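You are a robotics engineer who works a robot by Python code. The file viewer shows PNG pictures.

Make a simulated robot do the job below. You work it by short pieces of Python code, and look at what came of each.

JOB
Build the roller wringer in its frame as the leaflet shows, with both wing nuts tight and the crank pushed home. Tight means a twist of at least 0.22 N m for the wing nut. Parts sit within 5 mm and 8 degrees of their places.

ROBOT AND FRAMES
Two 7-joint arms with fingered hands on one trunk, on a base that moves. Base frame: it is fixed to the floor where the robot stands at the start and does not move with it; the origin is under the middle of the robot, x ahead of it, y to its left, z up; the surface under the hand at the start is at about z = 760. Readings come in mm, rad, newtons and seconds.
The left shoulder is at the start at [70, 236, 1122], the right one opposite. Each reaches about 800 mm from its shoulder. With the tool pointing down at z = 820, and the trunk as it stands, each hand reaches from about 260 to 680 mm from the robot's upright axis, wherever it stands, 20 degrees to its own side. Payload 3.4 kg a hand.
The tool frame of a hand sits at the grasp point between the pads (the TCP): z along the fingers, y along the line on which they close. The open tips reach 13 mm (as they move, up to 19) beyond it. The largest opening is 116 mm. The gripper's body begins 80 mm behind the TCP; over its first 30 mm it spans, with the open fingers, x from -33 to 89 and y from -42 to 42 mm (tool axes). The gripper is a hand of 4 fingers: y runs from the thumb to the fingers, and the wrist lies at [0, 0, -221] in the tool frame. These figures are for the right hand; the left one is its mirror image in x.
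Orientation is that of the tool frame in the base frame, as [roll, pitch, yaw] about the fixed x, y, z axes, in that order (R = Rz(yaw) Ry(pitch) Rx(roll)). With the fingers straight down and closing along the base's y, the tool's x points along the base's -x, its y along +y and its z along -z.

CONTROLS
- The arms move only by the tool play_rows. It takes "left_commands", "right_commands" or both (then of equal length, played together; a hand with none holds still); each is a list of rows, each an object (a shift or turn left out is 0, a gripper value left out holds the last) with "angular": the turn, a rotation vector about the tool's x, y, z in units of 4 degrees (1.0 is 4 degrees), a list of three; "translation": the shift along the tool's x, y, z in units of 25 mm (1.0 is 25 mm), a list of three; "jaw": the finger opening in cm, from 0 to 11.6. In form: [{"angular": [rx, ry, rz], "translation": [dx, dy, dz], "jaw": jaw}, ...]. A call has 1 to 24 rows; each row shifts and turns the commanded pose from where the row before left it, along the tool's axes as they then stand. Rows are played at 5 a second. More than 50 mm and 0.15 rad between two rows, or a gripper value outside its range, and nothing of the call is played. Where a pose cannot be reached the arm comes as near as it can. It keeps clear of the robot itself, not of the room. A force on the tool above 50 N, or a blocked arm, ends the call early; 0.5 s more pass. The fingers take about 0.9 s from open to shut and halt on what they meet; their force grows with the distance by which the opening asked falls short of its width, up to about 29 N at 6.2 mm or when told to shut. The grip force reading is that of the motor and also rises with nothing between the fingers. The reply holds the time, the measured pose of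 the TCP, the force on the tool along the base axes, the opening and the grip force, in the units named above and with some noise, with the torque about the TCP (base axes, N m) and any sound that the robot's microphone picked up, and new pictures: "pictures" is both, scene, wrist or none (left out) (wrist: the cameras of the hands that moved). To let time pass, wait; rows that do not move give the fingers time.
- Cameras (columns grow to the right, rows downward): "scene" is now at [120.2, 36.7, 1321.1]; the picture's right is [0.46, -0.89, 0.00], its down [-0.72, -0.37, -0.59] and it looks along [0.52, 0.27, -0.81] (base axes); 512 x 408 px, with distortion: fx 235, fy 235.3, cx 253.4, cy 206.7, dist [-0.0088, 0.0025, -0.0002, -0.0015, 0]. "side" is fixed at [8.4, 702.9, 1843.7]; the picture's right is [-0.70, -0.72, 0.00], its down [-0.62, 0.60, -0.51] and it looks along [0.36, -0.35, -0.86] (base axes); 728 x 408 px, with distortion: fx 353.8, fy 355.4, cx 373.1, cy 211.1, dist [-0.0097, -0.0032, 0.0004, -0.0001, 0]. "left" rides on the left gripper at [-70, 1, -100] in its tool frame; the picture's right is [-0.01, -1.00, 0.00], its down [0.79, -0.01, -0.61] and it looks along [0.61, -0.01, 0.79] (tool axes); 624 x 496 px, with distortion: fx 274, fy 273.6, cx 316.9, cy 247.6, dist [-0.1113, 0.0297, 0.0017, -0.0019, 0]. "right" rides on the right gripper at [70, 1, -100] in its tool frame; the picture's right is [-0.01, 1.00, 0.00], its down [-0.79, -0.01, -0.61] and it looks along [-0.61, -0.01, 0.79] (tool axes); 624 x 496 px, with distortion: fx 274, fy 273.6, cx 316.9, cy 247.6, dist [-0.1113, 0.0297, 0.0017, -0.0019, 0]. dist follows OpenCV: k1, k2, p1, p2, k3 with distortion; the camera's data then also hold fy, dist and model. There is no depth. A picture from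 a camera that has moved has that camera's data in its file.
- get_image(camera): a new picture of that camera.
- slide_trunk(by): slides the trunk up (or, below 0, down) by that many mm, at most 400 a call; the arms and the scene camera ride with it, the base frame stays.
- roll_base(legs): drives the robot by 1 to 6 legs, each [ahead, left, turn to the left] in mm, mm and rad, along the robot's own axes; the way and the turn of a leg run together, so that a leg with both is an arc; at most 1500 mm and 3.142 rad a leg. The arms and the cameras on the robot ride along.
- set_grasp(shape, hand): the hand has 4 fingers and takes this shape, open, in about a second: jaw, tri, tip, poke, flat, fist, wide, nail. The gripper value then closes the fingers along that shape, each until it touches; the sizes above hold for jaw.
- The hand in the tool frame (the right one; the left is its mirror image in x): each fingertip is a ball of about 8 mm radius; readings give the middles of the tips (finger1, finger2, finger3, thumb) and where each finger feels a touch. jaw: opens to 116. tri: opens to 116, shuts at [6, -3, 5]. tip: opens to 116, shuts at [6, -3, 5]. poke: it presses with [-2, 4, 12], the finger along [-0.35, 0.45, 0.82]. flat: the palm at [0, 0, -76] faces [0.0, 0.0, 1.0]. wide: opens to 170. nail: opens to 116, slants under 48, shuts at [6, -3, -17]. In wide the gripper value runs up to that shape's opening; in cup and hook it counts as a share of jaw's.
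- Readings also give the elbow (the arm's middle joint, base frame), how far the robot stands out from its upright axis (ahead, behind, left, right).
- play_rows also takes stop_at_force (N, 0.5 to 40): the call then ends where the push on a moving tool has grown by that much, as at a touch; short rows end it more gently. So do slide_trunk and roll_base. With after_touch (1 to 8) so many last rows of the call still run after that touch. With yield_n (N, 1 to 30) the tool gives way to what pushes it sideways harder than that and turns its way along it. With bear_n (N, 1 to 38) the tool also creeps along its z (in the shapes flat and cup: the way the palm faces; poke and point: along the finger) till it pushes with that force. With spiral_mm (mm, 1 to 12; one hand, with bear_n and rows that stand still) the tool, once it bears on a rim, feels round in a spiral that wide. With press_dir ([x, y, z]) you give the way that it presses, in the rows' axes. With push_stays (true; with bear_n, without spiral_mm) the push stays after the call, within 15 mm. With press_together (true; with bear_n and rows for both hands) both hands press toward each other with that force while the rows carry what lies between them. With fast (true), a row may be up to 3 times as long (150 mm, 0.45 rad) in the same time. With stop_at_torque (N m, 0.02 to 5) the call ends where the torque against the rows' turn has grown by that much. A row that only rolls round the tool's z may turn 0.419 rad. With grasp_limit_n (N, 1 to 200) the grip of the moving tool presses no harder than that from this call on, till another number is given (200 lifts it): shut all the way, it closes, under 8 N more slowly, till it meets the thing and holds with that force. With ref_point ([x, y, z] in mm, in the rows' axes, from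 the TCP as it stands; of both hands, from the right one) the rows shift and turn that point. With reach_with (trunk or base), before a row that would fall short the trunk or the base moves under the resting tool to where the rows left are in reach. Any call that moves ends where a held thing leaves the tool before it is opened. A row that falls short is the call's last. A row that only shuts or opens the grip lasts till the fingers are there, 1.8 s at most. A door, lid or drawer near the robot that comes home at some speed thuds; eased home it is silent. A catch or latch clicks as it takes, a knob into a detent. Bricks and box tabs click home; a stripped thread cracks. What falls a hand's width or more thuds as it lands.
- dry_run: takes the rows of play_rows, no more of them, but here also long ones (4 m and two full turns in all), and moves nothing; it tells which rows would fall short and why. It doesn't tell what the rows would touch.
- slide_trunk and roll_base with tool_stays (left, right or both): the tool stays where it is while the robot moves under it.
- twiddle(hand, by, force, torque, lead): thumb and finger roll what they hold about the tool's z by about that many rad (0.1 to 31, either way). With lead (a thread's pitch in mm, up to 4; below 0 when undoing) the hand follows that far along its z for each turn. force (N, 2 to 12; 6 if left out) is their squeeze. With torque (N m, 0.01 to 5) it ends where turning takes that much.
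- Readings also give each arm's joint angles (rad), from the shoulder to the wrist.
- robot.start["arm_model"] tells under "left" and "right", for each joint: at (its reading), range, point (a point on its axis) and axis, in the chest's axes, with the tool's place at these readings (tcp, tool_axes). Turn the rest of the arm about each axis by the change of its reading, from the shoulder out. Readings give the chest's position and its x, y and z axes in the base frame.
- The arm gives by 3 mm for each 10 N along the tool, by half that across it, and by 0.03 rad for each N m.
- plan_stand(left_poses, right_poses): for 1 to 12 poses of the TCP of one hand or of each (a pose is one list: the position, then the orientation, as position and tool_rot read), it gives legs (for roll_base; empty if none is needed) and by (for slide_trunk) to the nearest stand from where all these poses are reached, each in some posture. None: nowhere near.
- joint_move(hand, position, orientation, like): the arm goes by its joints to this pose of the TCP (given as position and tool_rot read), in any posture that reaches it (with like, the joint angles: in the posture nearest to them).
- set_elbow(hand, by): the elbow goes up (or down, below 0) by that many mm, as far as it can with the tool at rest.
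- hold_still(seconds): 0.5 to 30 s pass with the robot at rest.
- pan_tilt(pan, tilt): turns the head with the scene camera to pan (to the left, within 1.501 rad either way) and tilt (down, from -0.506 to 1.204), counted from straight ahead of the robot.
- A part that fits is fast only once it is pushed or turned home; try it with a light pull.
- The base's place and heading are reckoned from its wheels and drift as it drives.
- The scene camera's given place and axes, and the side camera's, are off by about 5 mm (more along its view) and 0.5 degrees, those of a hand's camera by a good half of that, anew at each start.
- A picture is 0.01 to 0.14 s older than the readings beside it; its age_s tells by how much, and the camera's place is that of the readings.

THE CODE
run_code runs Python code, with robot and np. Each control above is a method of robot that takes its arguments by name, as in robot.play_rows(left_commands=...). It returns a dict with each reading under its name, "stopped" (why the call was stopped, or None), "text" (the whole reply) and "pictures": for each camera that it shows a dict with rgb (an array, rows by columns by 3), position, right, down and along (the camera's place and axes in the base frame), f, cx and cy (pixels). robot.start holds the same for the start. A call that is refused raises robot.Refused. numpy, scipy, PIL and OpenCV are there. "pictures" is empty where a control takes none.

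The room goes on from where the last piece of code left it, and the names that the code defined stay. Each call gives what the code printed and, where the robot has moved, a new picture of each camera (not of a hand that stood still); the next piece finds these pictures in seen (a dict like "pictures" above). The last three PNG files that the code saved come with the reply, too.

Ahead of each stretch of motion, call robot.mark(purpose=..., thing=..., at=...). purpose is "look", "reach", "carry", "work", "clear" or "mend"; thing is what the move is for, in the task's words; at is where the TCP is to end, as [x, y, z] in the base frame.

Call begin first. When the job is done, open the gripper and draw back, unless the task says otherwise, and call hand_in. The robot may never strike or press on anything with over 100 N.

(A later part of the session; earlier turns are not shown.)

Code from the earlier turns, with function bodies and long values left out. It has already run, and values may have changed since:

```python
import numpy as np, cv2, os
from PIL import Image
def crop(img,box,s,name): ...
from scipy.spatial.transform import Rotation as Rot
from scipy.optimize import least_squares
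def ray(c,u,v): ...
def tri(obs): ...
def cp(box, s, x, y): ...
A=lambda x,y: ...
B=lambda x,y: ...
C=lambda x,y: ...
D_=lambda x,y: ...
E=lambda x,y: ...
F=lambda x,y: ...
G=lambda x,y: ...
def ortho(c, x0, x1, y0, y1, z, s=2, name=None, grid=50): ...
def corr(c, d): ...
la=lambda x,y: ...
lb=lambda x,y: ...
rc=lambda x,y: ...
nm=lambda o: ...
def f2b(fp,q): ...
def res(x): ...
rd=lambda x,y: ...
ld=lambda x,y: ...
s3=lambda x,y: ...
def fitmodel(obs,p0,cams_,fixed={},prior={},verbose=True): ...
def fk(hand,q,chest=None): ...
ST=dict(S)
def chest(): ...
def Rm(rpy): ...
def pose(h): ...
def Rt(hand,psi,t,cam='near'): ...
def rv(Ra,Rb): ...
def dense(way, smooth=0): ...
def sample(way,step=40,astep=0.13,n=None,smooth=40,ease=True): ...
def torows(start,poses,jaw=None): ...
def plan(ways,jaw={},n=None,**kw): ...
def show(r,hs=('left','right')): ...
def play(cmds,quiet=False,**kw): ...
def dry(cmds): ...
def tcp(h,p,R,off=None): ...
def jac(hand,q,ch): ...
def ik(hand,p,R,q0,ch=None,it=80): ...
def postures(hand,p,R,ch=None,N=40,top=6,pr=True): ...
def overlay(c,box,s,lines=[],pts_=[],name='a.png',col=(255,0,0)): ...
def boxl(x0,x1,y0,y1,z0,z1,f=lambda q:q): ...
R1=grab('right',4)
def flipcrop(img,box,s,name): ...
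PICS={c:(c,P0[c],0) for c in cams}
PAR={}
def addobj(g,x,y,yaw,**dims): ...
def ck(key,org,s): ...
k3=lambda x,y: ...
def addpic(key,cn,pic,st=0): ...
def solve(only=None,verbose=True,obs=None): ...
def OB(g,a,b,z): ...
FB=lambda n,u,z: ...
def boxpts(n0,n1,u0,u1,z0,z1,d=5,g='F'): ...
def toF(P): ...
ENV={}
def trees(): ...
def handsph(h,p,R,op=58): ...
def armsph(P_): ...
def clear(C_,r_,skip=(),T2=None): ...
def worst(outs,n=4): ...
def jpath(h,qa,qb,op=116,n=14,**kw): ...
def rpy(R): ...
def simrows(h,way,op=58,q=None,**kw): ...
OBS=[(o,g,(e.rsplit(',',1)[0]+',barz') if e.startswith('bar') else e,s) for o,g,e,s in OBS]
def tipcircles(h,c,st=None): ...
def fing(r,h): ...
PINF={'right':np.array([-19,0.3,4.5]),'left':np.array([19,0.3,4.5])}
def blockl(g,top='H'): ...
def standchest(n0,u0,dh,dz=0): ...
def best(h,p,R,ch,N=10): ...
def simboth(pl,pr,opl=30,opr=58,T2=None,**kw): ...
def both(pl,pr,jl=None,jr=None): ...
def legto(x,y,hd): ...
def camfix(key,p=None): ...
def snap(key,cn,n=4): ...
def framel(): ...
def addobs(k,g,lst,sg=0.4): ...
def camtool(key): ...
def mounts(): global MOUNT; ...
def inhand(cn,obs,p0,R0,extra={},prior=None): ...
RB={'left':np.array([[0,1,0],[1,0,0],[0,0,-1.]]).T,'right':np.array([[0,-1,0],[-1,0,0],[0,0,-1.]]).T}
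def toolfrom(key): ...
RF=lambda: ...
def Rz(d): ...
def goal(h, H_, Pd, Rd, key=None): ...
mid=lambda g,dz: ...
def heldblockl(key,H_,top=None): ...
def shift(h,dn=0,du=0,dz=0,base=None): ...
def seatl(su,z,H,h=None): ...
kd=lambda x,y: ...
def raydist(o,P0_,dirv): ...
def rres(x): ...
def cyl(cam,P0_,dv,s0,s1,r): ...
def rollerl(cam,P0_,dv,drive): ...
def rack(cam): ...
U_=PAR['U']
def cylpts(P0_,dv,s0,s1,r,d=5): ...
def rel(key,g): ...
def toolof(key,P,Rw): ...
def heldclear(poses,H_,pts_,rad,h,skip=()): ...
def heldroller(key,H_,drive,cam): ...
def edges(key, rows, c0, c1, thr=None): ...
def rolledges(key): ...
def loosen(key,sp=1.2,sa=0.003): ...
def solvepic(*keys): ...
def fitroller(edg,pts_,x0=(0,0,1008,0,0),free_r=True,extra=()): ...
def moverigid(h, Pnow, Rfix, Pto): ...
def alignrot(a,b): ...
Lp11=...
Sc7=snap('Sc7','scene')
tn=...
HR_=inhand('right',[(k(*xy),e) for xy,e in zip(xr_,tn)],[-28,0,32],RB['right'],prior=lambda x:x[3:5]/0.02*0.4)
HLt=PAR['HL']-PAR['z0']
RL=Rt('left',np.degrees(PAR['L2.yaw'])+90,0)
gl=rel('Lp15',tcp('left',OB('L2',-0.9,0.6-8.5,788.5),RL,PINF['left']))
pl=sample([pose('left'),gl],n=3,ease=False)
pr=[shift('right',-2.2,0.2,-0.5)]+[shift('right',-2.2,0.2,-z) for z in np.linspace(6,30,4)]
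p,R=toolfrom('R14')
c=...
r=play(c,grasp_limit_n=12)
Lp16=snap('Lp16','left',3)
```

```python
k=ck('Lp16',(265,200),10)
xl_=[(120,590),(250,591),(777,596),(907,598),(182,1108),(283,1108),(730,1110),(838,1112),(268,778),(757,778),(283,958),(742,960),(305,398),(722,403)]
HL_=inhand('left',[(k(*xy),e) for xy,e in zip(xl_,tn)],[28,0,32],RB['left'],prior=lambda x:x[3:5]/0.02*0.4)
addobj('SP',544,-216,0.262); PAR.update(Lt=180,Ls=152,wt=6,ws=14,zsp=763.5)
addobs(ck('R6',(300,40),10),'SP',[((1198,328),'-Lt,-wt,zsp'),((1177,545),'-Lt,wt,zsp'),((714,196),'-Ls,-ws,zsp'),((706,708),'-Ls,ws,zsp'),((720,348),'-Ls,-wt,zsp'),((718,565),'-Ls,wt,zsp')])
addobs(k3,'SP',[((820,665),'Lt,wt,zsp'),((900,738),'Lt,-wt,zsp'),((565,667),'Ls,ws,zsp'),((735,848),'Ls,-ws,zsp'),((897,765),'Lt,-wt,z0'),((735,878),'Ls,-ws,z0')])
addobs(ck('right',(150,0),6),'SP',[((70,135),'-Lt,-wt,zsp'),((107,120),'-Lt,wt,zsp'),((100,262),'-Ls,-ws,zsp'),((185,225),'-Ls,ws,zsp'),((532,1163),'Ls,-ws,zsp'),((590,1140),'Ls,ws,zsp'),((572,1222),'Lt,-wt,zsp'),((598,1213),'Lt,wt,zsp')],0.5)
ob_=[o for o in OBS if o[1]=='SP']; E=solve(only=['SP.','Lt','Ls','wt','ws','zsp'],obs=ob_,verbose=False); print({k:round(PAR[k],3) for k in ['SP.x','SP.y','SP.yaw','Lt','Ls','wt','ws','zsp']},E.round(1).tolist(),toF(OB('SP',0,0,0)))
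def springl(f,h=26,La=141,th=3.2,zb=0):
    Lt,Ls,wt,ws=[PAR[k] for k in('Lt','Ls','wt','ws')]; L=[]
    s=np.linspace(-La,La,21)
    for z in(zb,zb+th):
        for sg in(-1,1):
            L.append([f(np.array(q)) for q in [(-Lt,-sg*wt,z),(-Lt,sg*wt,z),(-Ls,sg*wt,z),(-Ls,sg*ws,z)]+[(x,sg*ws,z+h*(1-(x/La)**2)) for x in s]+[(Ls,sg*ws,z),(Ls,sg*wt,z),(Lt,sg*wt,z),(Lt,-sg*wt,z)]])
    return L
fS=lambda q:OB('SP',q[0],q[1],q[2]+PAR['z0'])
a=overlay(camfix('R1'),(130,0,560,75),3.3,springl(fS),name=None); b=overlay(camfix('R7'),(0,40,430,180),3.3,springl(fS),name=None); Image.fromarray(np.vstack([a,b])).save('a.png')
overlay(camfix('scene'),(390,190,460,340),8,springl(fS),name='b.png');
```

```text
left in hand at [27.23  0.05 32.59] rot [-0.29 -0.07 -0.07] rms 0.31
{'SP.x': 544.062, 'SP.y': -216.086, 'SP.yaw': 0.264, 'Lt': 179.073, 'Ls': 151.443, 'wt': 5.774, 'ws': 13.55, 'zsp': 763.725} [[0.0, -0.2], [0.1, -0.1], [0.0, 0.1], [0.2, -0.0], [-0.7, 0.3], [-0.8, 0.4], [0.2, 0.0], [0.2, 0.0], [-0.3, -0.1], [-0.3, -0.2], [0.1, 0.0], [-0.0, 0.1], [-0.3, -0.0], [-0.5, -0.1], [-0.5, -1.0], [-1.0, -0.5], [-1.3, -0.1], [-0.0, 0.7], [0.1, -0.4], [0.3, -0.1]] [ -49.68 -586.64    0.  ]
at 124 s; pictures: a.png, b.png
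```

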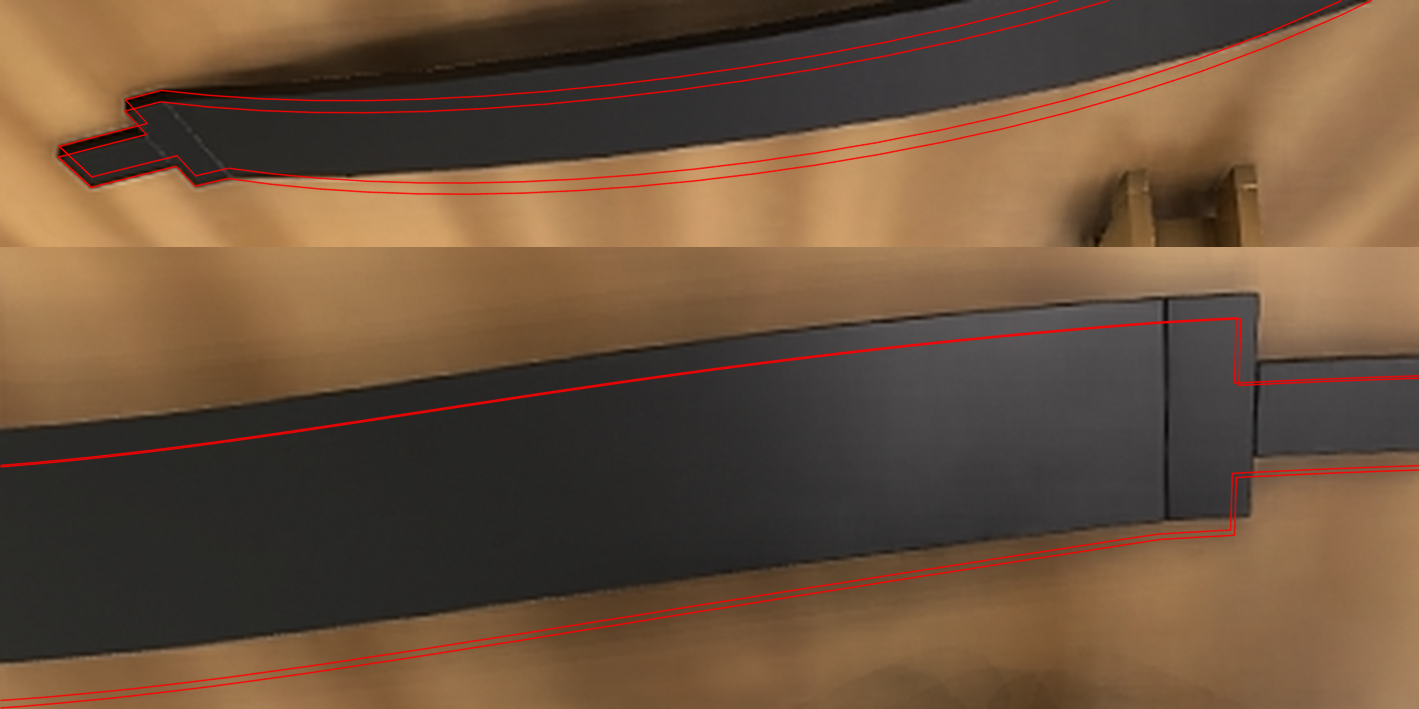

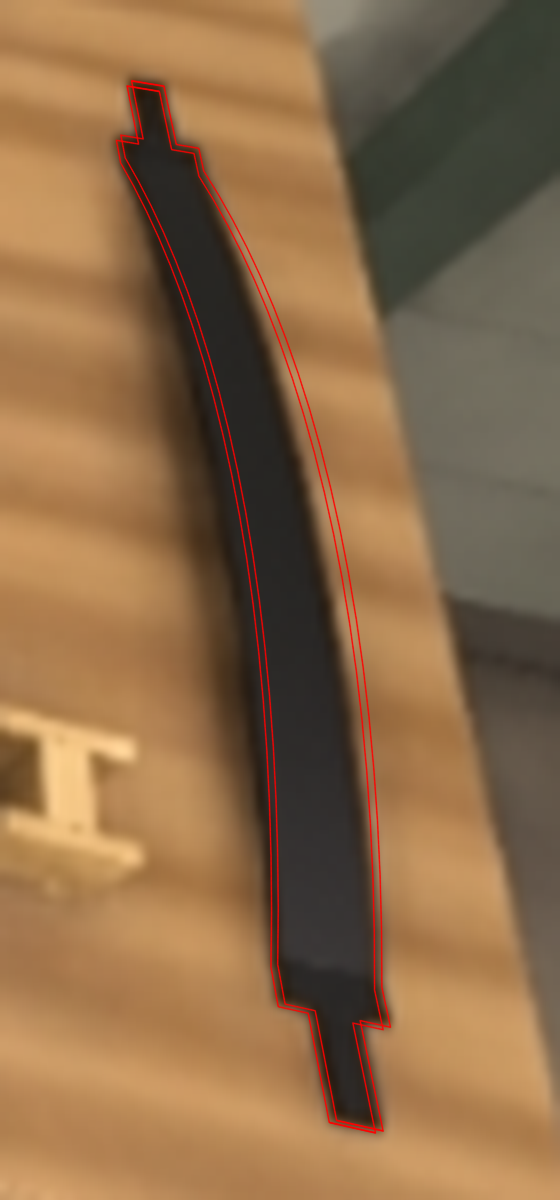

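```python
ENV.pop('L2'); ENV['spring']=np.array([fS(np.array([x,y,19*max(0,1-(x/141)**2)+3])) for x in np.arange(-179,180,4.) for y in (-13.5,-6,0,6,13.5)]); trees()
gl=goal('left',HL_,FB(0,U_,998),RF()@Rz(90)); p,R=pose('left')
pl=sample([pose('left'),(p+[0,0,70],R),(FB(-115,90,1060),Rz(10)@R),(gl[0]+[0,0,45],gl[1]),gl],smooth=36,step=36)
RR=Rt('right',np.degrees(PAR['SP.yaw']),0); gs=OB('SP',0,0,785.2); p,R=pose('right')
pr=sample([pose('right'),(p+[0,0,68],R),(FB(-20,-280,1040),R),(FB(-20,-540,930),RR),(gs+[0,0,95],RR),(gs+[0,0,55],RR)],smooth=44)
c,pl,pr=both(pl,pr,None,[None]*6+[44]); simboth(pl,pr,opl=32,opr=54)
bp=np.array([[x,y,z] for x in(-13,13) for y in(-13,13) for z in(5,31)],float); heldclear(pl[:-2],HL_,bp,np.full(8,6.),'left',skip=('table',)); rr=dry(c)
if 'every row' in rr['text']:
    robot.mark(purpose='carry',thing='light bearing block to the left post, while the right hand reaches for the spring',at=gl[0].round().tolist())
    c={a:b+[{}] for a,b in c.items()}; r=play(c)
    Lp17=snap('Lp17','left',3); R16=snap('R16','right',3)
    overlay(camfix('Lp17'),(255,150,385,320),8,framel()+heldblockl('Lp17',HL_,HLt),name='a.png')
    p,R=toolfrom('Lp17'); print('   block bottom in frame',toF(p+R@HL_[0]),'axes',Rot.from_matrix(RF().T@R@HL_[1]).as_euler('xyz',degrees=True))
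    overlay(camfix('R16'),(240,0,400,385),3.5,[l[::1] for l in springl(fS,19)],name='b.png')
```

```text
ikerr [0. 0.] arms apart 99 
 L [('ro2', 24), ('postL', 24), ('ro1', 28), ('plate', 31)] [ 1.96  0.91 -1.68  1.64  1.83 -1.76  2.23] 
 R [('postR', 13), ('ro2', 23), ('spring', 50), ('table', 67)] [ 1.93  1.79 -2.05  1.92 -1.69  1.47  1.78]
held [('postL', 4), ('bar', 59), ('ro2', 60), ('plate', 69)] to own arm 145
15 rows; every row is in reach
left fingertips at the last pose, as now bent (base frame): [[466.0, 542.0, 1031.0], [425.0, 551.0, 1027.0], [436.0, 506.0, 1027.0], [470.0, 526.0, 1029.0]]
right fingertips at the last pose, as now bent (base frame): [[515.0, -187.0, 836.0], [552.0, -176.0, 836.0], [570.0, -245.0, 836.0], [534.0, -255.0, 836.0]]
t 128.4 stopped: None
left p [449.2, 534.4, 1028.5] rpy [-180.    -0.4 -167.1] F [0.9, -0.7, 0.2] M [0.02, 0.01, 0.04] open 23.9 g 12.4
   q [1.957, 0.911, -1.663, 1.646, 1.829, -1.768, 2.238] elbow [165.8, 635.3, 1186.7]
right p [542.9, -216.2, 840.5] rpy [-179.9    0.  -165. ] F [0.9, 0.5, -0.3] M [0.01, 0.0, -0.01] open 44.3 g 0.1
   q [1.822, 1.798, -1.951, 1.941, -1.676, 1.464, 1.778] elbow [257.8, -326.0, 1097.2]
  > left_touch: [-, [18.9, 17.9, 4.4], [18.3, -18.5, 3.0], -]
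  > left joints allow a turn about the tool's z of: [5.236, -0.698]
  > right joints allow a turn about the tool's z of: [1.222, -4.712]
   block bottom in frame [  1.82 165.49 997.58] axes [ 0.05 -0.09 89.87]
at 128 s; pictures: scene, right, left, side, a.png, b.png
```

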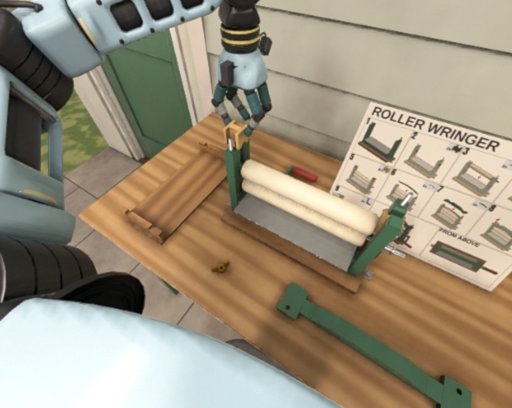

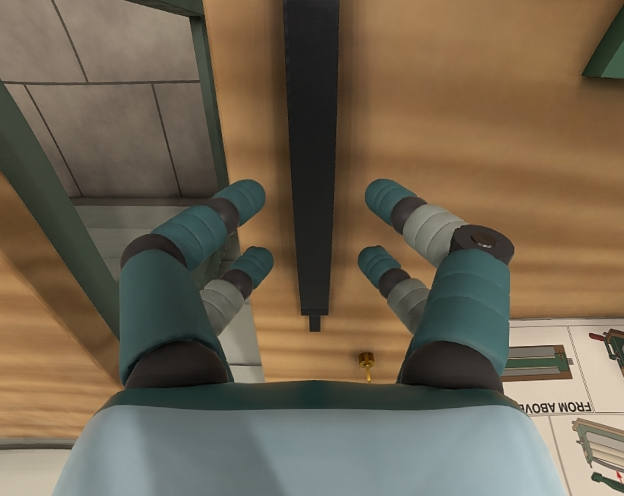

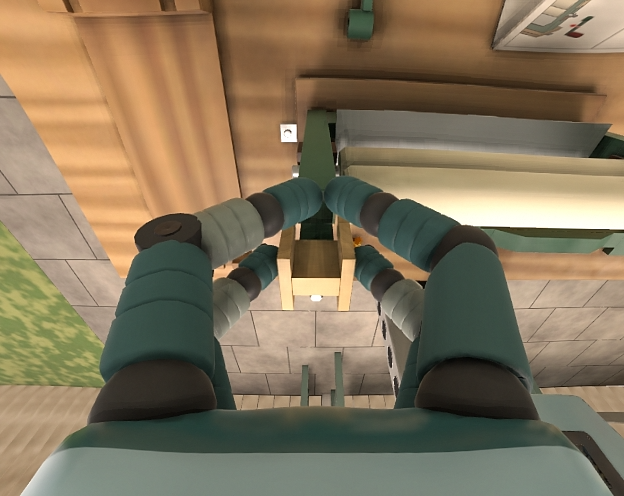

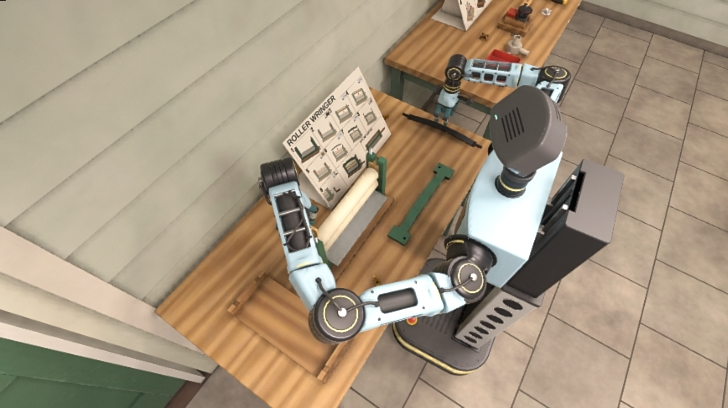

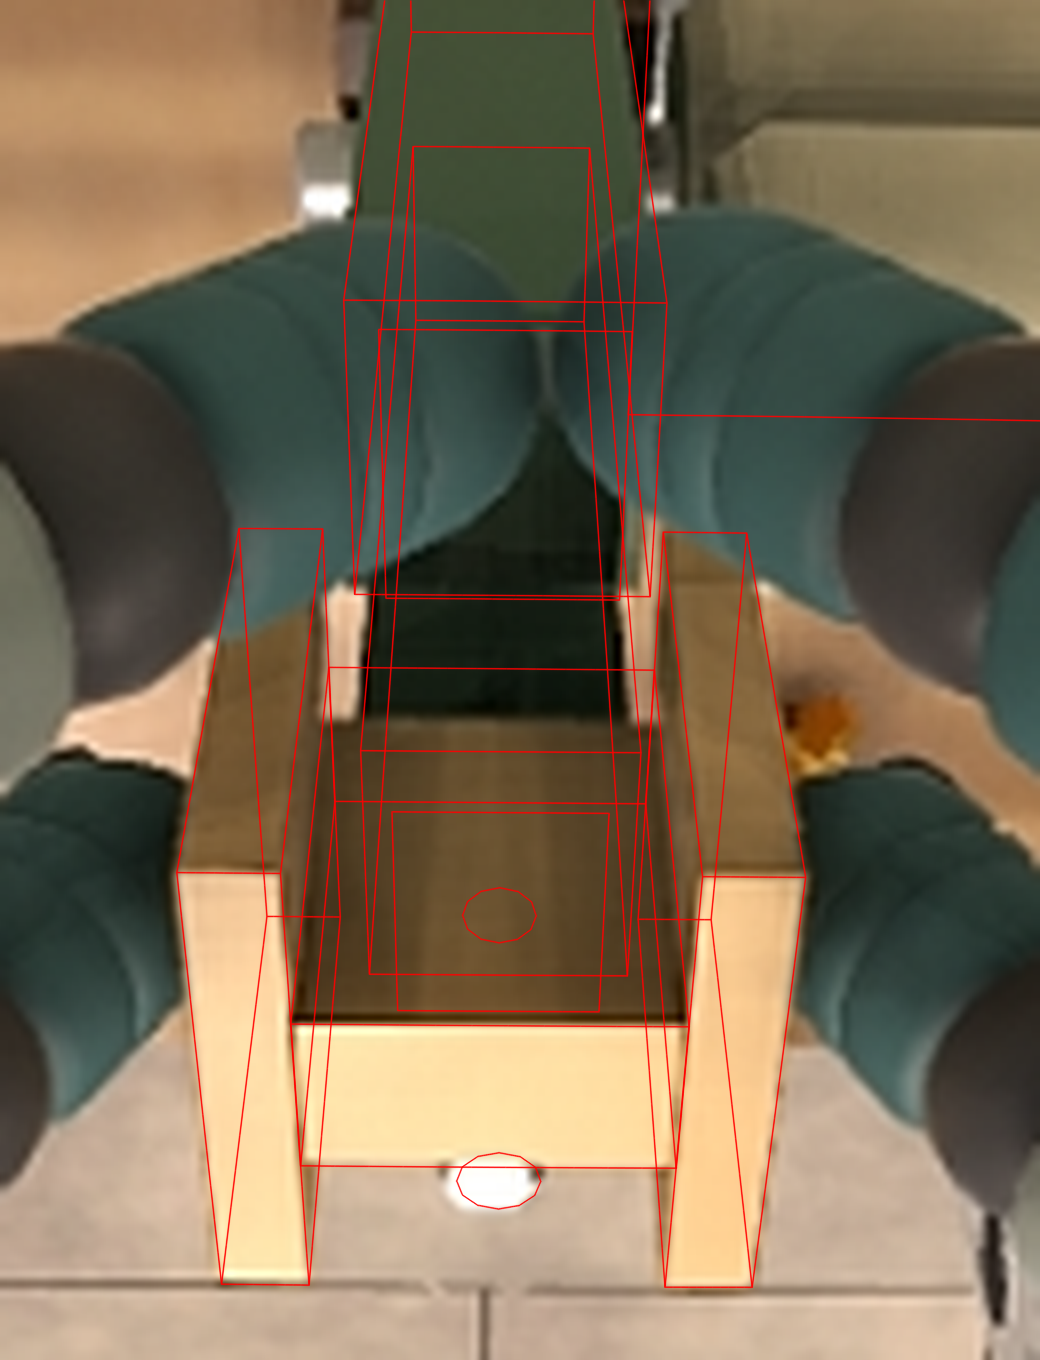

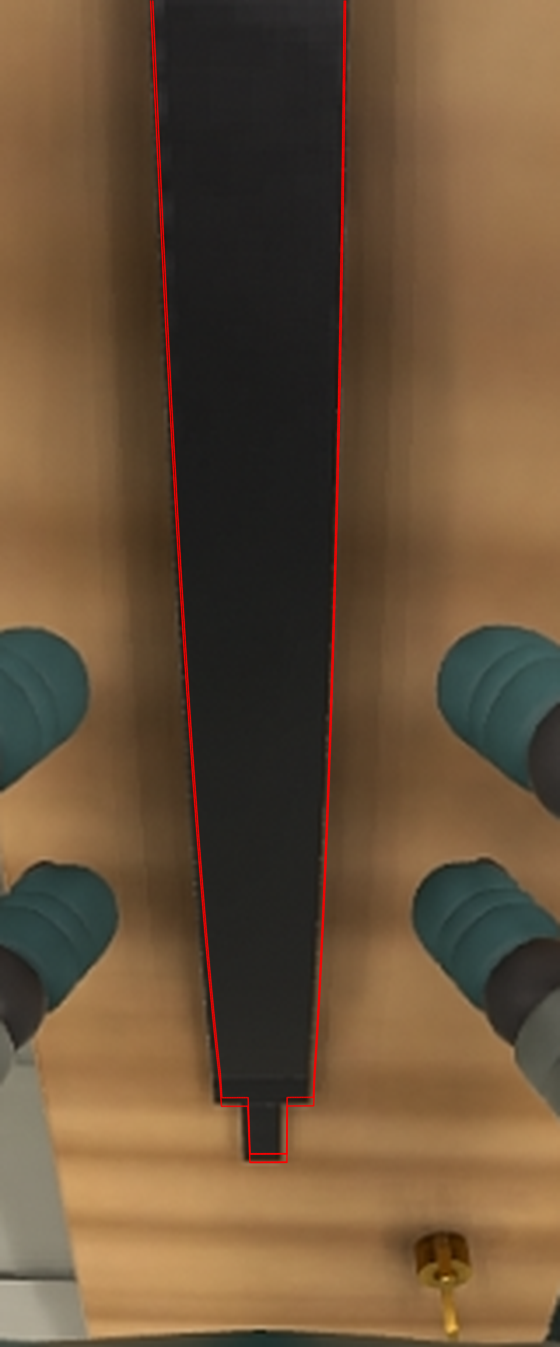

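```python
pl=[shift('left',-1.5,-0.3,-2.5)]+[shift('left',-1.5,-0.3,-z) for z in np.linspace(9,59,6)]
robot.mark(purpose='carry',thing='light bearing block down the left slot',at=pl[-1][0].round().tolist())
r=play({'left_commands':torows(pose('left'),pl)},stop_at_force=5)
Lp18=snap('Lp18','left',2); p,R=toolfrom('Lp18'); bz=toF(p+R@HL_[0]); print('   block bottom in frame',bz)
if bz[2]<943:
    gr=rel('R16',(OB('SP',0,-0.4,785.0),Rt('right',np.degrees(PAR['SP.yaw'])-0.15,0)))
    robot.mark(purpose='reach',thing='leaf spring (the left hand lets go of its block)',at=gr[0].round().tolist())
    pr=sample([pose('right'),gr],step=20); c,_,_=both([shift('left',0,0,1.5)],pr+[pr[-1]],[54])
    r=play(c); print(pose('right')[0]-gr[0])
    Lp19=snap('Lp19','left',2); R17=snap('R17','right',3)
    overlay(camfix('Lp19'),(255,150,385,320),7,seatl(1,933.4,HLt),name='a.png'); overlay(camfix('R17'),(240,0,400,385),3.5,springl(fS,19),name='b.png')
```

```text
t 131.3 stopped: None
left p [450.0, 532.1, 970.5] rpy [ 180.    -0.4 -167.1] F [1.5, 0.5, 0.1] M [0.01, -0.01, -0.03] open 23.9 g 12.1
   q [1.868, 0.951, -1.716, 1.726, 1.759, -1.644, 2.257] elbow [166.4, 642.4, 1168.7]
  > left_touch: [-, [18.3, 18.3, 3.5], [19.1, -18.2, 4.0], -]
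  > left joints allow a turn about the tool's z of: [5.236, -0.698]
   block bottom in frame [  0.09 163.45 938.96]
t 132.6 stopped: None
left p [448.9, 532.8, 972.3] rpy [-180.    -0.4 -167.1] F [0.4, 0.2, 0.2] M [-0.03, 0.0, -0.03] open 54.0 g 0.1
   q [1.869, 0.951, -1.714, 1.726, 1.761, -1.648, 2.257] elbow [166.4, 642.4, 1168.7]
right p [544.5, -217.1, 785.1] rpy [-179.9   -0.1 -164.8] F [0.0, 0.7, 0.0] M [0.0, -0.01, 0.01] open 44.3 g 0.1
   q [1.791, 1.738, -2.108, 1.873, -1.707, 1.278, 1.784] elbow [275.7, -322.9, 1098.1]
  > left joints allow a turn about the tool's z of: [5.236, -0.698]
  > right joints allow a turn about the tool's z of: [1.222, -4.712]
[-0.08  0.09  0.15]
at 133 s; pictures: scene, right, left, side, a.png, b.png
```

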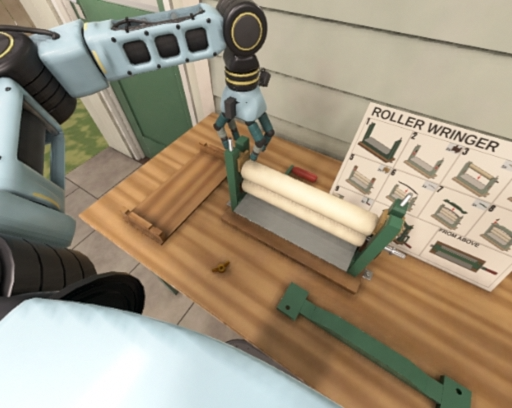

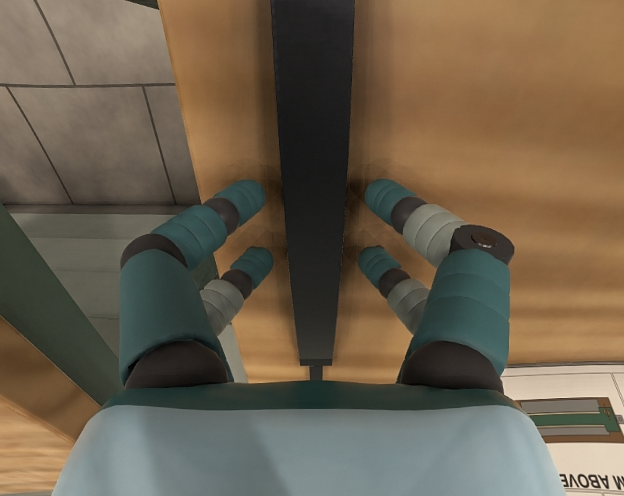

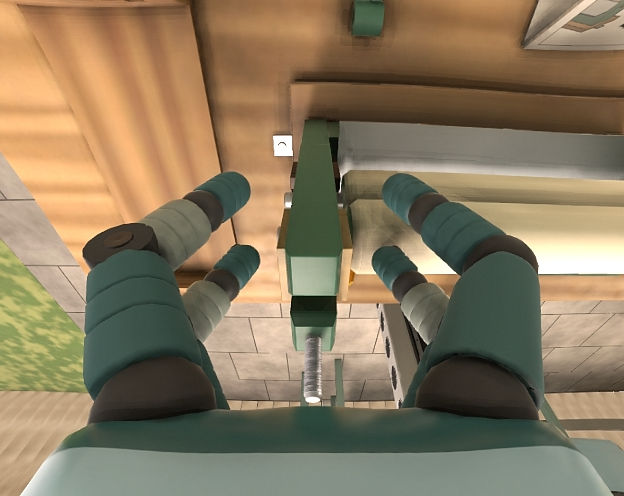

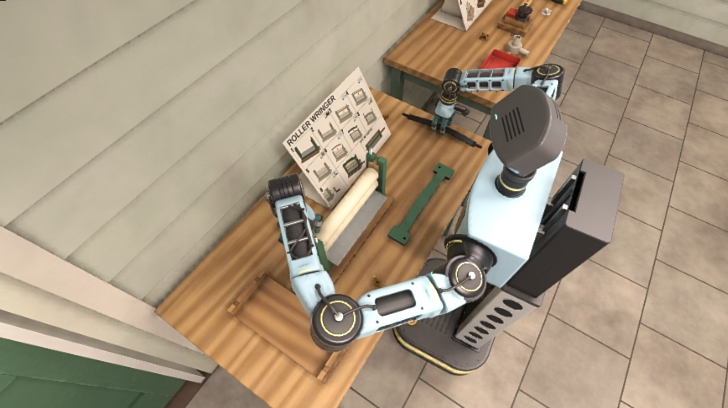

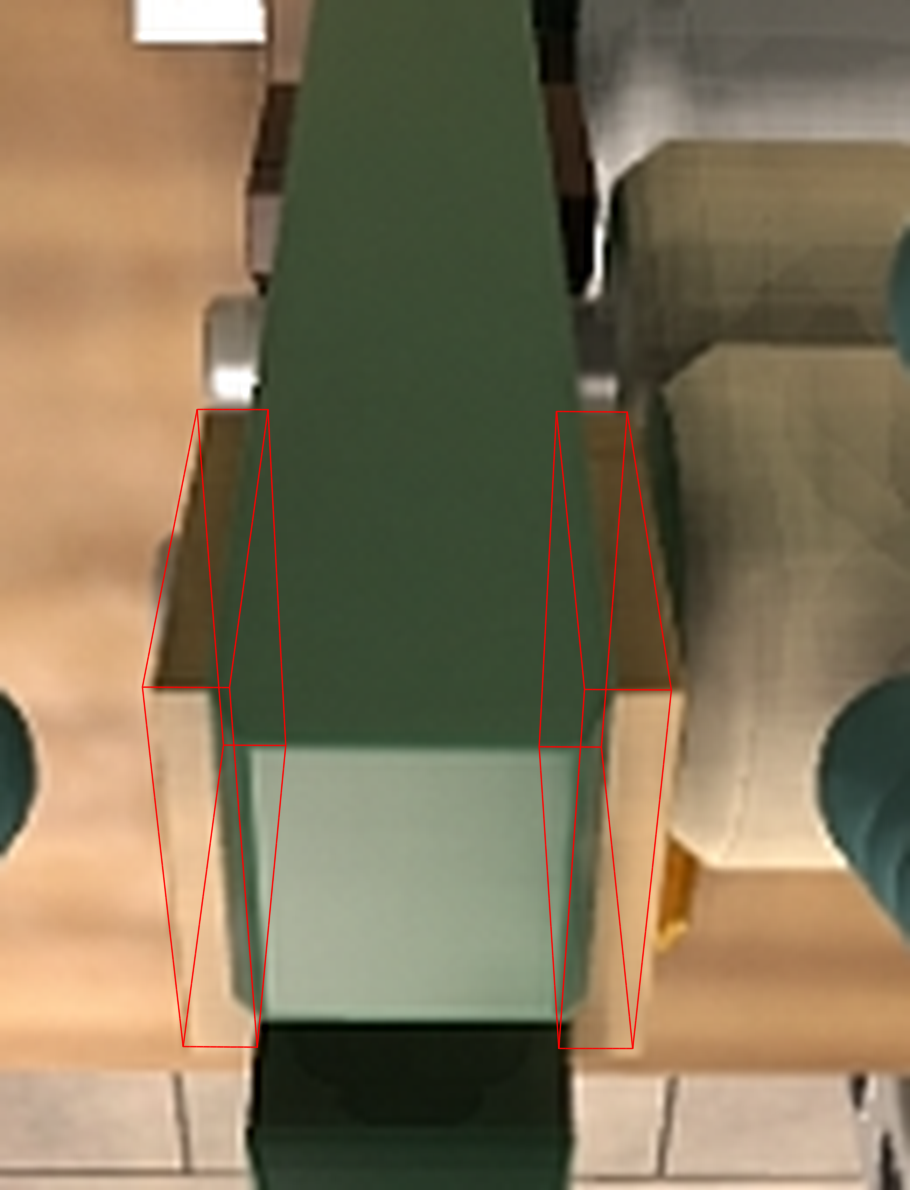

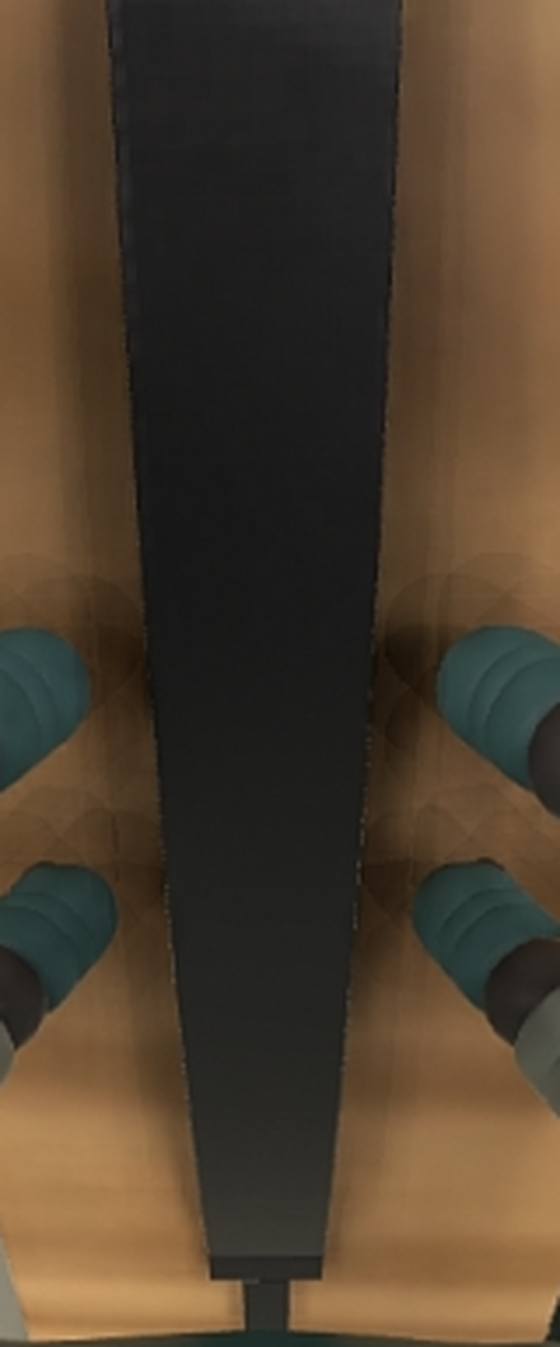

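```python
def springedges(key,rows):
    im=cv2.GaussianBlur(PICS[key][1]['rgb'].astype(np.float32),(0,0),0.6).sum(2); out=[]
    for r_ in rows:
        line=im[r_-1:r_+2].mean(0); 
        for sg in(-1,1):
            x=315; dark=line[305:325].mean()
            while line[x]<dark+45 and 250<x<380: x+=sg
            seg=np.arange(x-4,x+5); g=np.abs(np.diff(line[seg])); i=int(np.argmax(g[1:-1]))+1; d=0.5*(g[i-1]-g[i+1])/(g[i-1]-2*g[i]+g[i+1])
            out.append((key,seg[0]+i+0.5+d,float(r_),sg))
    return out
E16=springedges('R16',range(20,290,15)); E17=springedges('R17',range(20,340,15))
CAM={k:camfix(k) for k in PICS}
def spres(x):
    h,ws,du,dy,du2=x; r=[]
    for key,u,v,sg in E16+E17:
        o,d=ray(CAM[key],u,v); c_,s_=np.cos(PAR['SP.yaw']+dy),np.sin(PAR['SP.yaw']+dy); Rw=np.array([[c_,s_,0],[-s_,c_,0],[0,0,1]])
        o=Rw@(o-[PAR['SP.x'],PAR['SP.y'],0]); d=Rw@d; z=780
        for _ in range(4): P=o+d*(z-o[2])/d[2]; z=PAR['zsp']+h*max(0,1-(P[0]/141)**2)
        r.append(P[1]-du-(du2 if key=='R17' else 0)-sg*ws)
    return np.array(r)
s_=least_squares(spres,[19,13.5,0,0,0],loss='soft_l1',f_scale=0.3); print(s_.x,np.degrees(s_.x[3]),np.abs(s_.fun).max(),np.std(s_.fun)); print(toolfrom('R17')[0],toolfrom('R16')[0],ST['right_fingertips'])
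im=Image.new('RGB',(1500,1300))
im.paste(Image.fromarray(Lp11['rgb'][275:330,545:605]).resize((720,660),Image.LANCZOS),(0,0)); im.paste(Image.fromarray(R1['rgb'][85:130,130:180]).resize((750,675),Image.LANCZOS),(740,0))
im.paste(Image.fromarray(R16['rgb'][345:388,345:390]).resize((630,602),Image.LANCZOS),(0,690)); im.paste(Image.fromarray(Sc7['rgb'][252:282,205:240]).resize((700,600),Image.LANCZOS),(740,690)); im.save('a.png')
```

```text
[52.98 10.74  0.08  0.   -0.31] 0.011460802975720512 6.33569760875381 1.7395592802509592
[ 544.51 -217.16  784.56] [ 542.48 -215.48  840.55] [[18.6, 28.6, 3.4], [-18.8, 28.7, 3.6], [-19.0, -30.2, 4.1], [19.4, -30.4, 4.1]]
at 133 s; pictures: a.png
```

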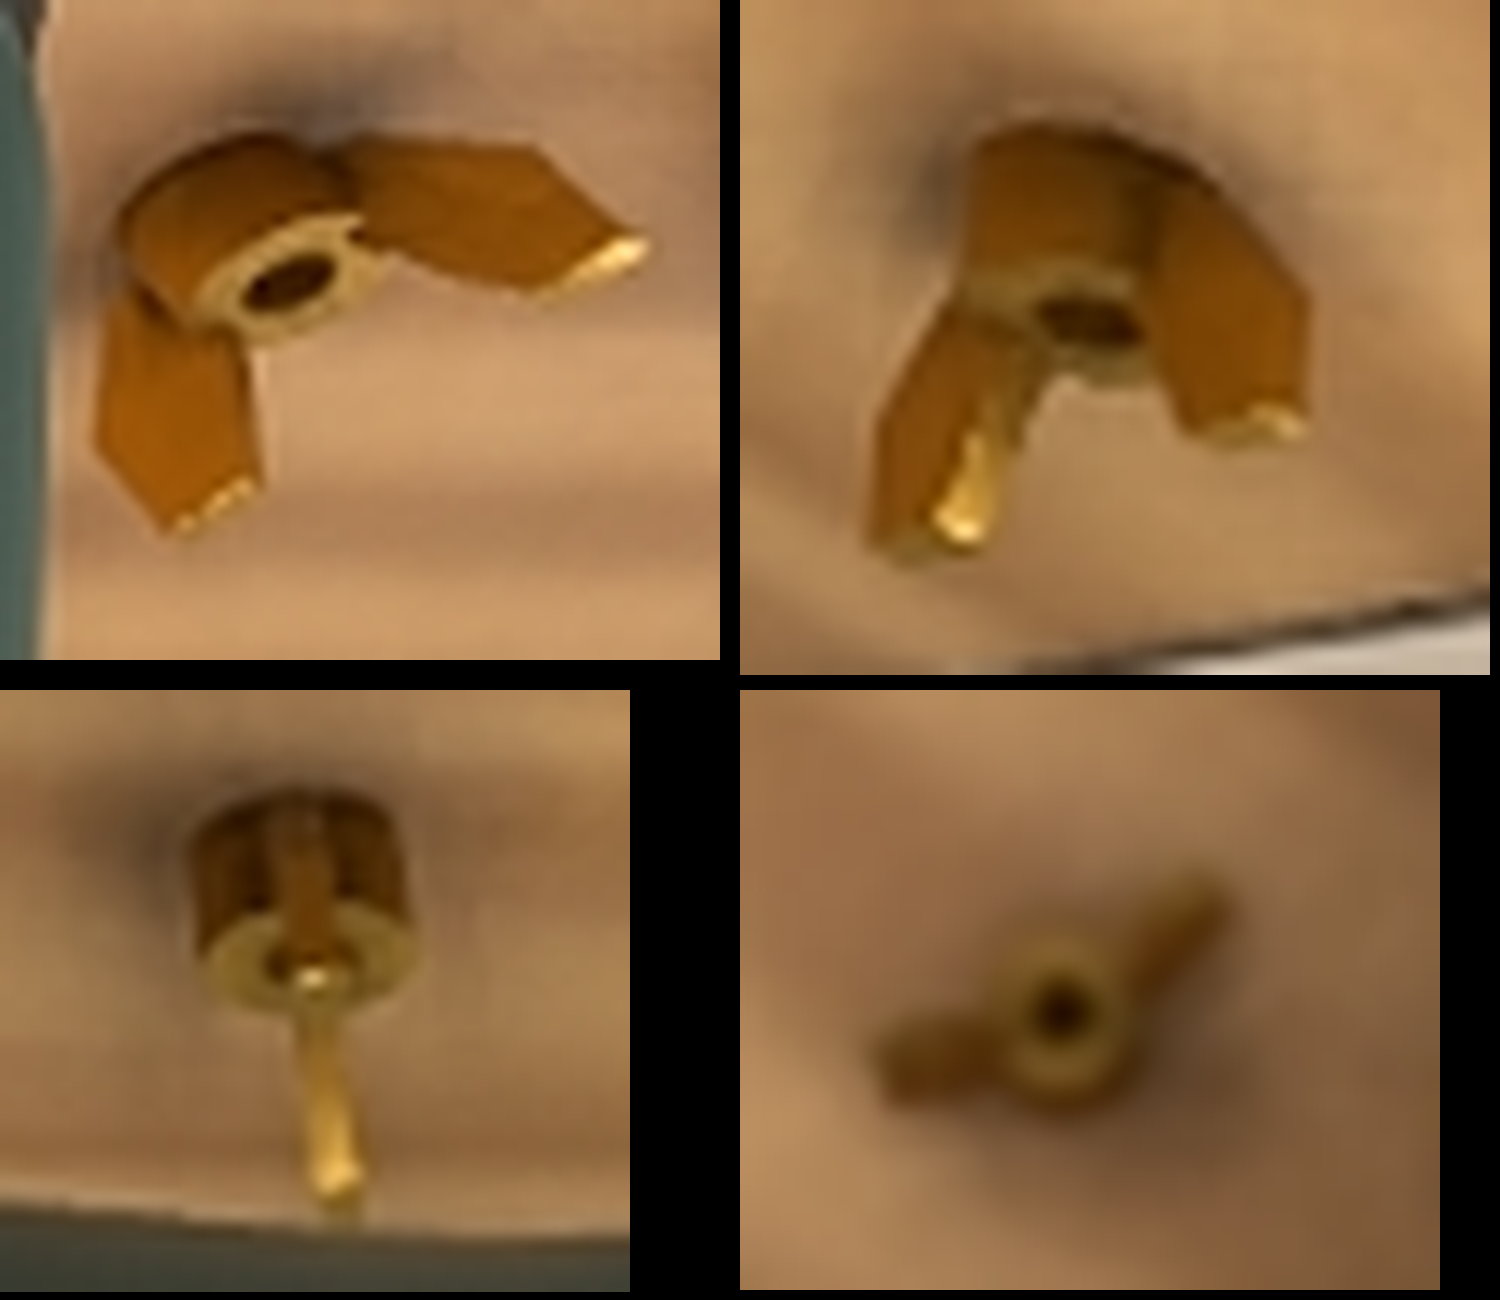

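```python
def springedges(key,rows):
    rgb=PICS[key][1]['rgb'].astype(np.float32); im=rgb[...,0]; out=[]
    for r_ in rows:
        line=im[r_-1:r_+2].mean(0); rb=(rgb[r_-1:r_+2,:,0]-rgb[r_-1:r_+2,:,2]).mean(0)
        for sg in(-1,1):
            x=315
            while rb[x]<22 and 250<x<380: x+=sg
            seg=np.arange(x-4,x+5); g=sg*np.diff(line[seg]); i=int(np.argmax(g[1:-1]))+1; d=0.5*(g[i-1]-g[i+1])/(g[i-1]-2*g[i]+g[i+1])
            out.append((key,seg[0]+i+0.5+d,float(r_),sg))
    return out
E16=springedges('R16',range(20,290,15)); E17=springedges('R17',range(20,340,15))
print(np.round([e[1] for e in E17],1))
s_=least_squares(spres,[19,13.5,0,0,0],loss='soft_l1',f_scale=0.3); print(s_.x,np.degrees(s_.x[3]),np.abs(s_.fun).max(),np.std(s_.fun))
# wing nuts
addobj('NL',264.1,427.7,0.1); addobj('NR',755.6,-94.1,0.2); PAR.update(nh=10,nH=26,nw=20,nwi=12,nz=16)
kn=ck('Lp11',(545,275),12)
addobs(kn,'NL',[((289,282),'0,0,z0+nh'),((645,245),'nw,0,z0+nH'),((540,293),'nwi,0,z0+nH'),((537,148),'nw,0,z0+nz'),((165,535),'-nw,0,z0+nH'),((258,485),'-nwi,0,z0+nH'),((95,447),'-nw,0,z0+nz')],0.6)
addobs(lambda x,y:ck('Sc7',(205,252),20)(x-740,y-690),'NL',[((1062,1013),'0,0,z0+nh'),((1210,872),'nw,0,z0+nH'),((865,1053),'-nw,0,z0+nH')],0.6)
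addobs(ck('left',(290,135),10),'NL',[((145,390),'0,0,z0+nh'),((170,305),'nw,0,z0+nH'),((119,530),'-nw,0,z0+nH')],0.6)
addobs(lambda x,y:ck('R1',(130,85),15)(x-740,y),'NR',[((1090,325),'0,0,z0+nh'),((880,555),'nw,0,z0+nH'),((965,540),'nwi,0,z0+nH'),((1305,428),'-nw,0,z0+nH'),((1190,437),'-nwi,0,z0+nH'),((1312,295),'-nw,0,z0+nz')],0.6)
addobs(lambda x,y:ck('R16',(345,345),14)(x,y-690),'NR',[((310,962),'0,0,z0+nh'),((313,975),'-nw,0,z0+nH'),((340,1185),'nwi,0,z0+nH')],0.6)
addobs(ck('right',(150,0),6),'NR',[((789,1311),'0,0,z0+nh')],0.6)
ob_=[o for o in OBS if o[1] in('NL','NR')]; ks=['NL.','NR.','nh','nH','nw','nwi','nz']; E=solve(only=ks,obs=ob_,verbose=False); print({k:round(PAR[k],2) for k in PAR if k[:3] in ks or k in ks},E.round(1).tolist(),toF(OB('NL',0,0,0)),toF(OB('NR',0,0,0)))
```

```text
[271.2 353.6 271.5 353.2 272.7 352.6 273.4 352.1 274.4 351.5 275.4 350.6 276.5 350.3 277.4 349.4 278.4 348.6 279.5 348.3 280.4 346.9 281.6 354.5
 280.6 346.8 284.3 344.6 285.1 343.4 286.5 341.4 287.8 340.4 289.5 339.6 290.6 338.6 292.6 337.4 294.3 336.2 295.8 334.7]
[15.57 13.87 -0.6  -0.01 -0.56] -0.33538689160391577 3.611177613506074 0.45187478859227115
{'NL.x': 264.46, 'NL.y': 428.35, 'NL.yaw': -0.25, 'NR.x': 755.77, 'NR.y': -93.78, 'NR.yaw': 0.41, 'nh': 10.16, 'nH': 23.93, 'nw': 23.13, 'nwi': 13.77, 'nz': 12.56} [[0.2, 0.4], [-0.3, -0.1], [-0.0, 1.3], [0.3, 0.2], [0.4, 0.7], [0.1, 0.1], [-0.1, 0.2], [-0.0, -0.6], [0.7, -0.4], [0.1, -0.1], [-0.3, -0.1], [-0.1, -0.1], [-0.8, -0.4], [0.1, -0.5], [-0.2, -0.3], [-0.5, -1.0], [-0.8, -0.8], [0.9, 0.5], [-0.6, -1.4], [1.5, -0.2], [2.4, -0.3], [1.2, 0.0], [-0.1, 0.0]] [-175.88  104.41    0.  ] [ 184.25 -515.53    0.  ]
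at 133 s; pictures: none, as the robot has not moved
```

```python
a=overlay(camfix('R1'),(130,0,560,75),3.3,springl(fS,16),name=None); b=overlay(camfix('R1'),(130,0,560,75),3.3,springl(fS,19),name=None); Image.fromarray(np.vstack([a,b])).save('a.png')
a=overlay(camfix('scene'),(390,190,460,340),8,springl(fS,16),name=None); b=overlay(camfix('scene'),(390,190,460,340),8,springl(fS,19),name=None); Image.fromarray(np.hstack([a,b])).save('b.png')
```

```text
at 133 s; pictures: a.png, b.png
```

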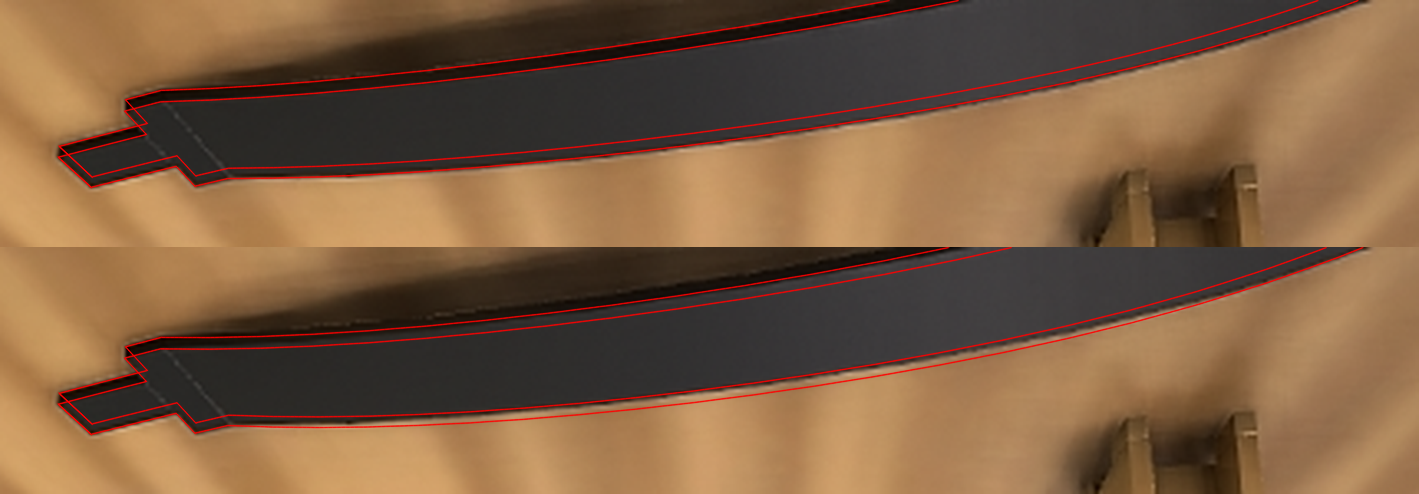

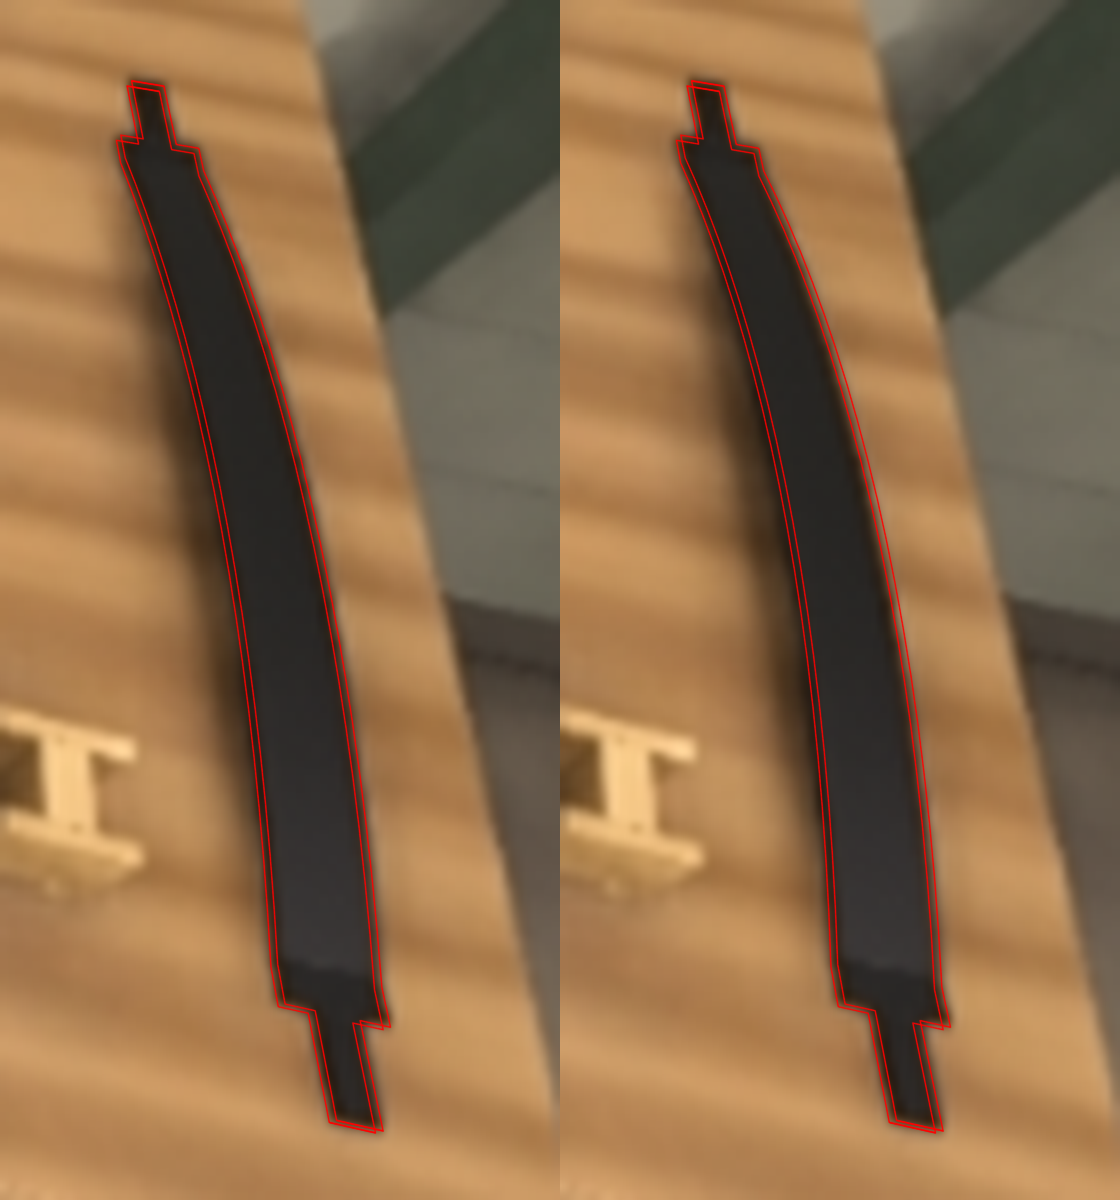

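```python
ENV['LB']=np.r_[boxpts(-17.6,17.6,U_-17.3,U_+17.3,933,970,4),boxpts(-17.6,17.6,-U_-17.3,-U_+17.3,933,970,4)]; trees()
RL=Rt('left',np.degrees(PAR['NL.yaw'])+180,0); gn=OB('NL',0,0,781.5); p,R=pose('left')
pl=sample([pose('left'),(p+[0,0,72],R),(FB(-110,140,1040),Rz(-10)@R),(gn+[0,0,130],RL),(gn+[0,0,48],RL)],smooth=40)
p,R=pose('right'); gr=(p+[0,0,-3.3]+RF()@[0,-0.5,0],R)
c,pl,pr=both(pl,[gr],[None]*6+[26],[None,None,0]); simboth(pl,pr,opl=54,opr=44,skip=('spring',)); rr=dry(c)
if 'every row' in rr['text']:
    robot.mark(purpose='reach',thing='leaf spring (right hand) and near wing nut (left hand)',at=(gn+[0,0,48]).round().tolist())
    r=play(c,grasp_limit_n=24); fing(r,'right'); fing(r,'left')
    Lp20=snap('Lp20','left',3); R18=snap('R18','right',3)
    def nutl(f):
        nh,nH,nw,nwi,nz=[PAR[k] for k in('nh','nH','nw','nwi','nz')]; L=[[f(np.array([r_*np.cos(a),r_*np.sin(a),z])) for a in np.linspace(0,2*np.pi,21)] for r_,z in((9.3,0),(9.3,nh),(4,nh))]
        for sg in(-1,1):
            for y in(-1.8,1.8): L.append([f(np.array([sg*x,y,z])) for x,z in((8,0),(nw,nz),(nw,nH),(nwi,nH),(8,nh))])
        return L
    overlay(camfix('Lp20'),(265,130,375,250),10,nutl(lambda q:OB('NL',q[0],q[1],q[2]+PAR['z0'])),name='a.png')
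```

```text
ikerr [0.15 0.  ] arms apart 352 
 L [('postL', 15), ('LB', 16), ('ro2', 24), ('table', 56)] [ 1.63  1.29 -1.95  2.51  1.31 -1.38  2.31] 
 R [('table', 8), ('bar', 127), ('leaflet', 166), ('ro1', 320)] [ 1.79  1.72 -2.12  1.86 -1.71  1.27  1.79]
12 rows; left hand would fall short: row 9, 10, 11 (row 9: joint 4 at its end (1 is at the shoulder); short by 35.0 mm and 0.052 rad; the last pose is in reach with the trunk moved by 50.0 mm; with reach_with the robot looks for a place from which the rows are in reach)
left fingertips at the last pose, as now bent (base frame): [[291.0, 457.0, 825.0], [254.0, 466.0, 826.0], [237.0, 398.0, 826.0], [273.0, 389.0, 825.0]]
right fingertips at the last pose, as now bent (base frame): [[519.0, -194.0, 778.0], [555.0, -184.0, 778.0], [571.0, -241.0, 778.0], [534.0, -251.0, 778.0]]
at 133 s; pictures: scene, side
```

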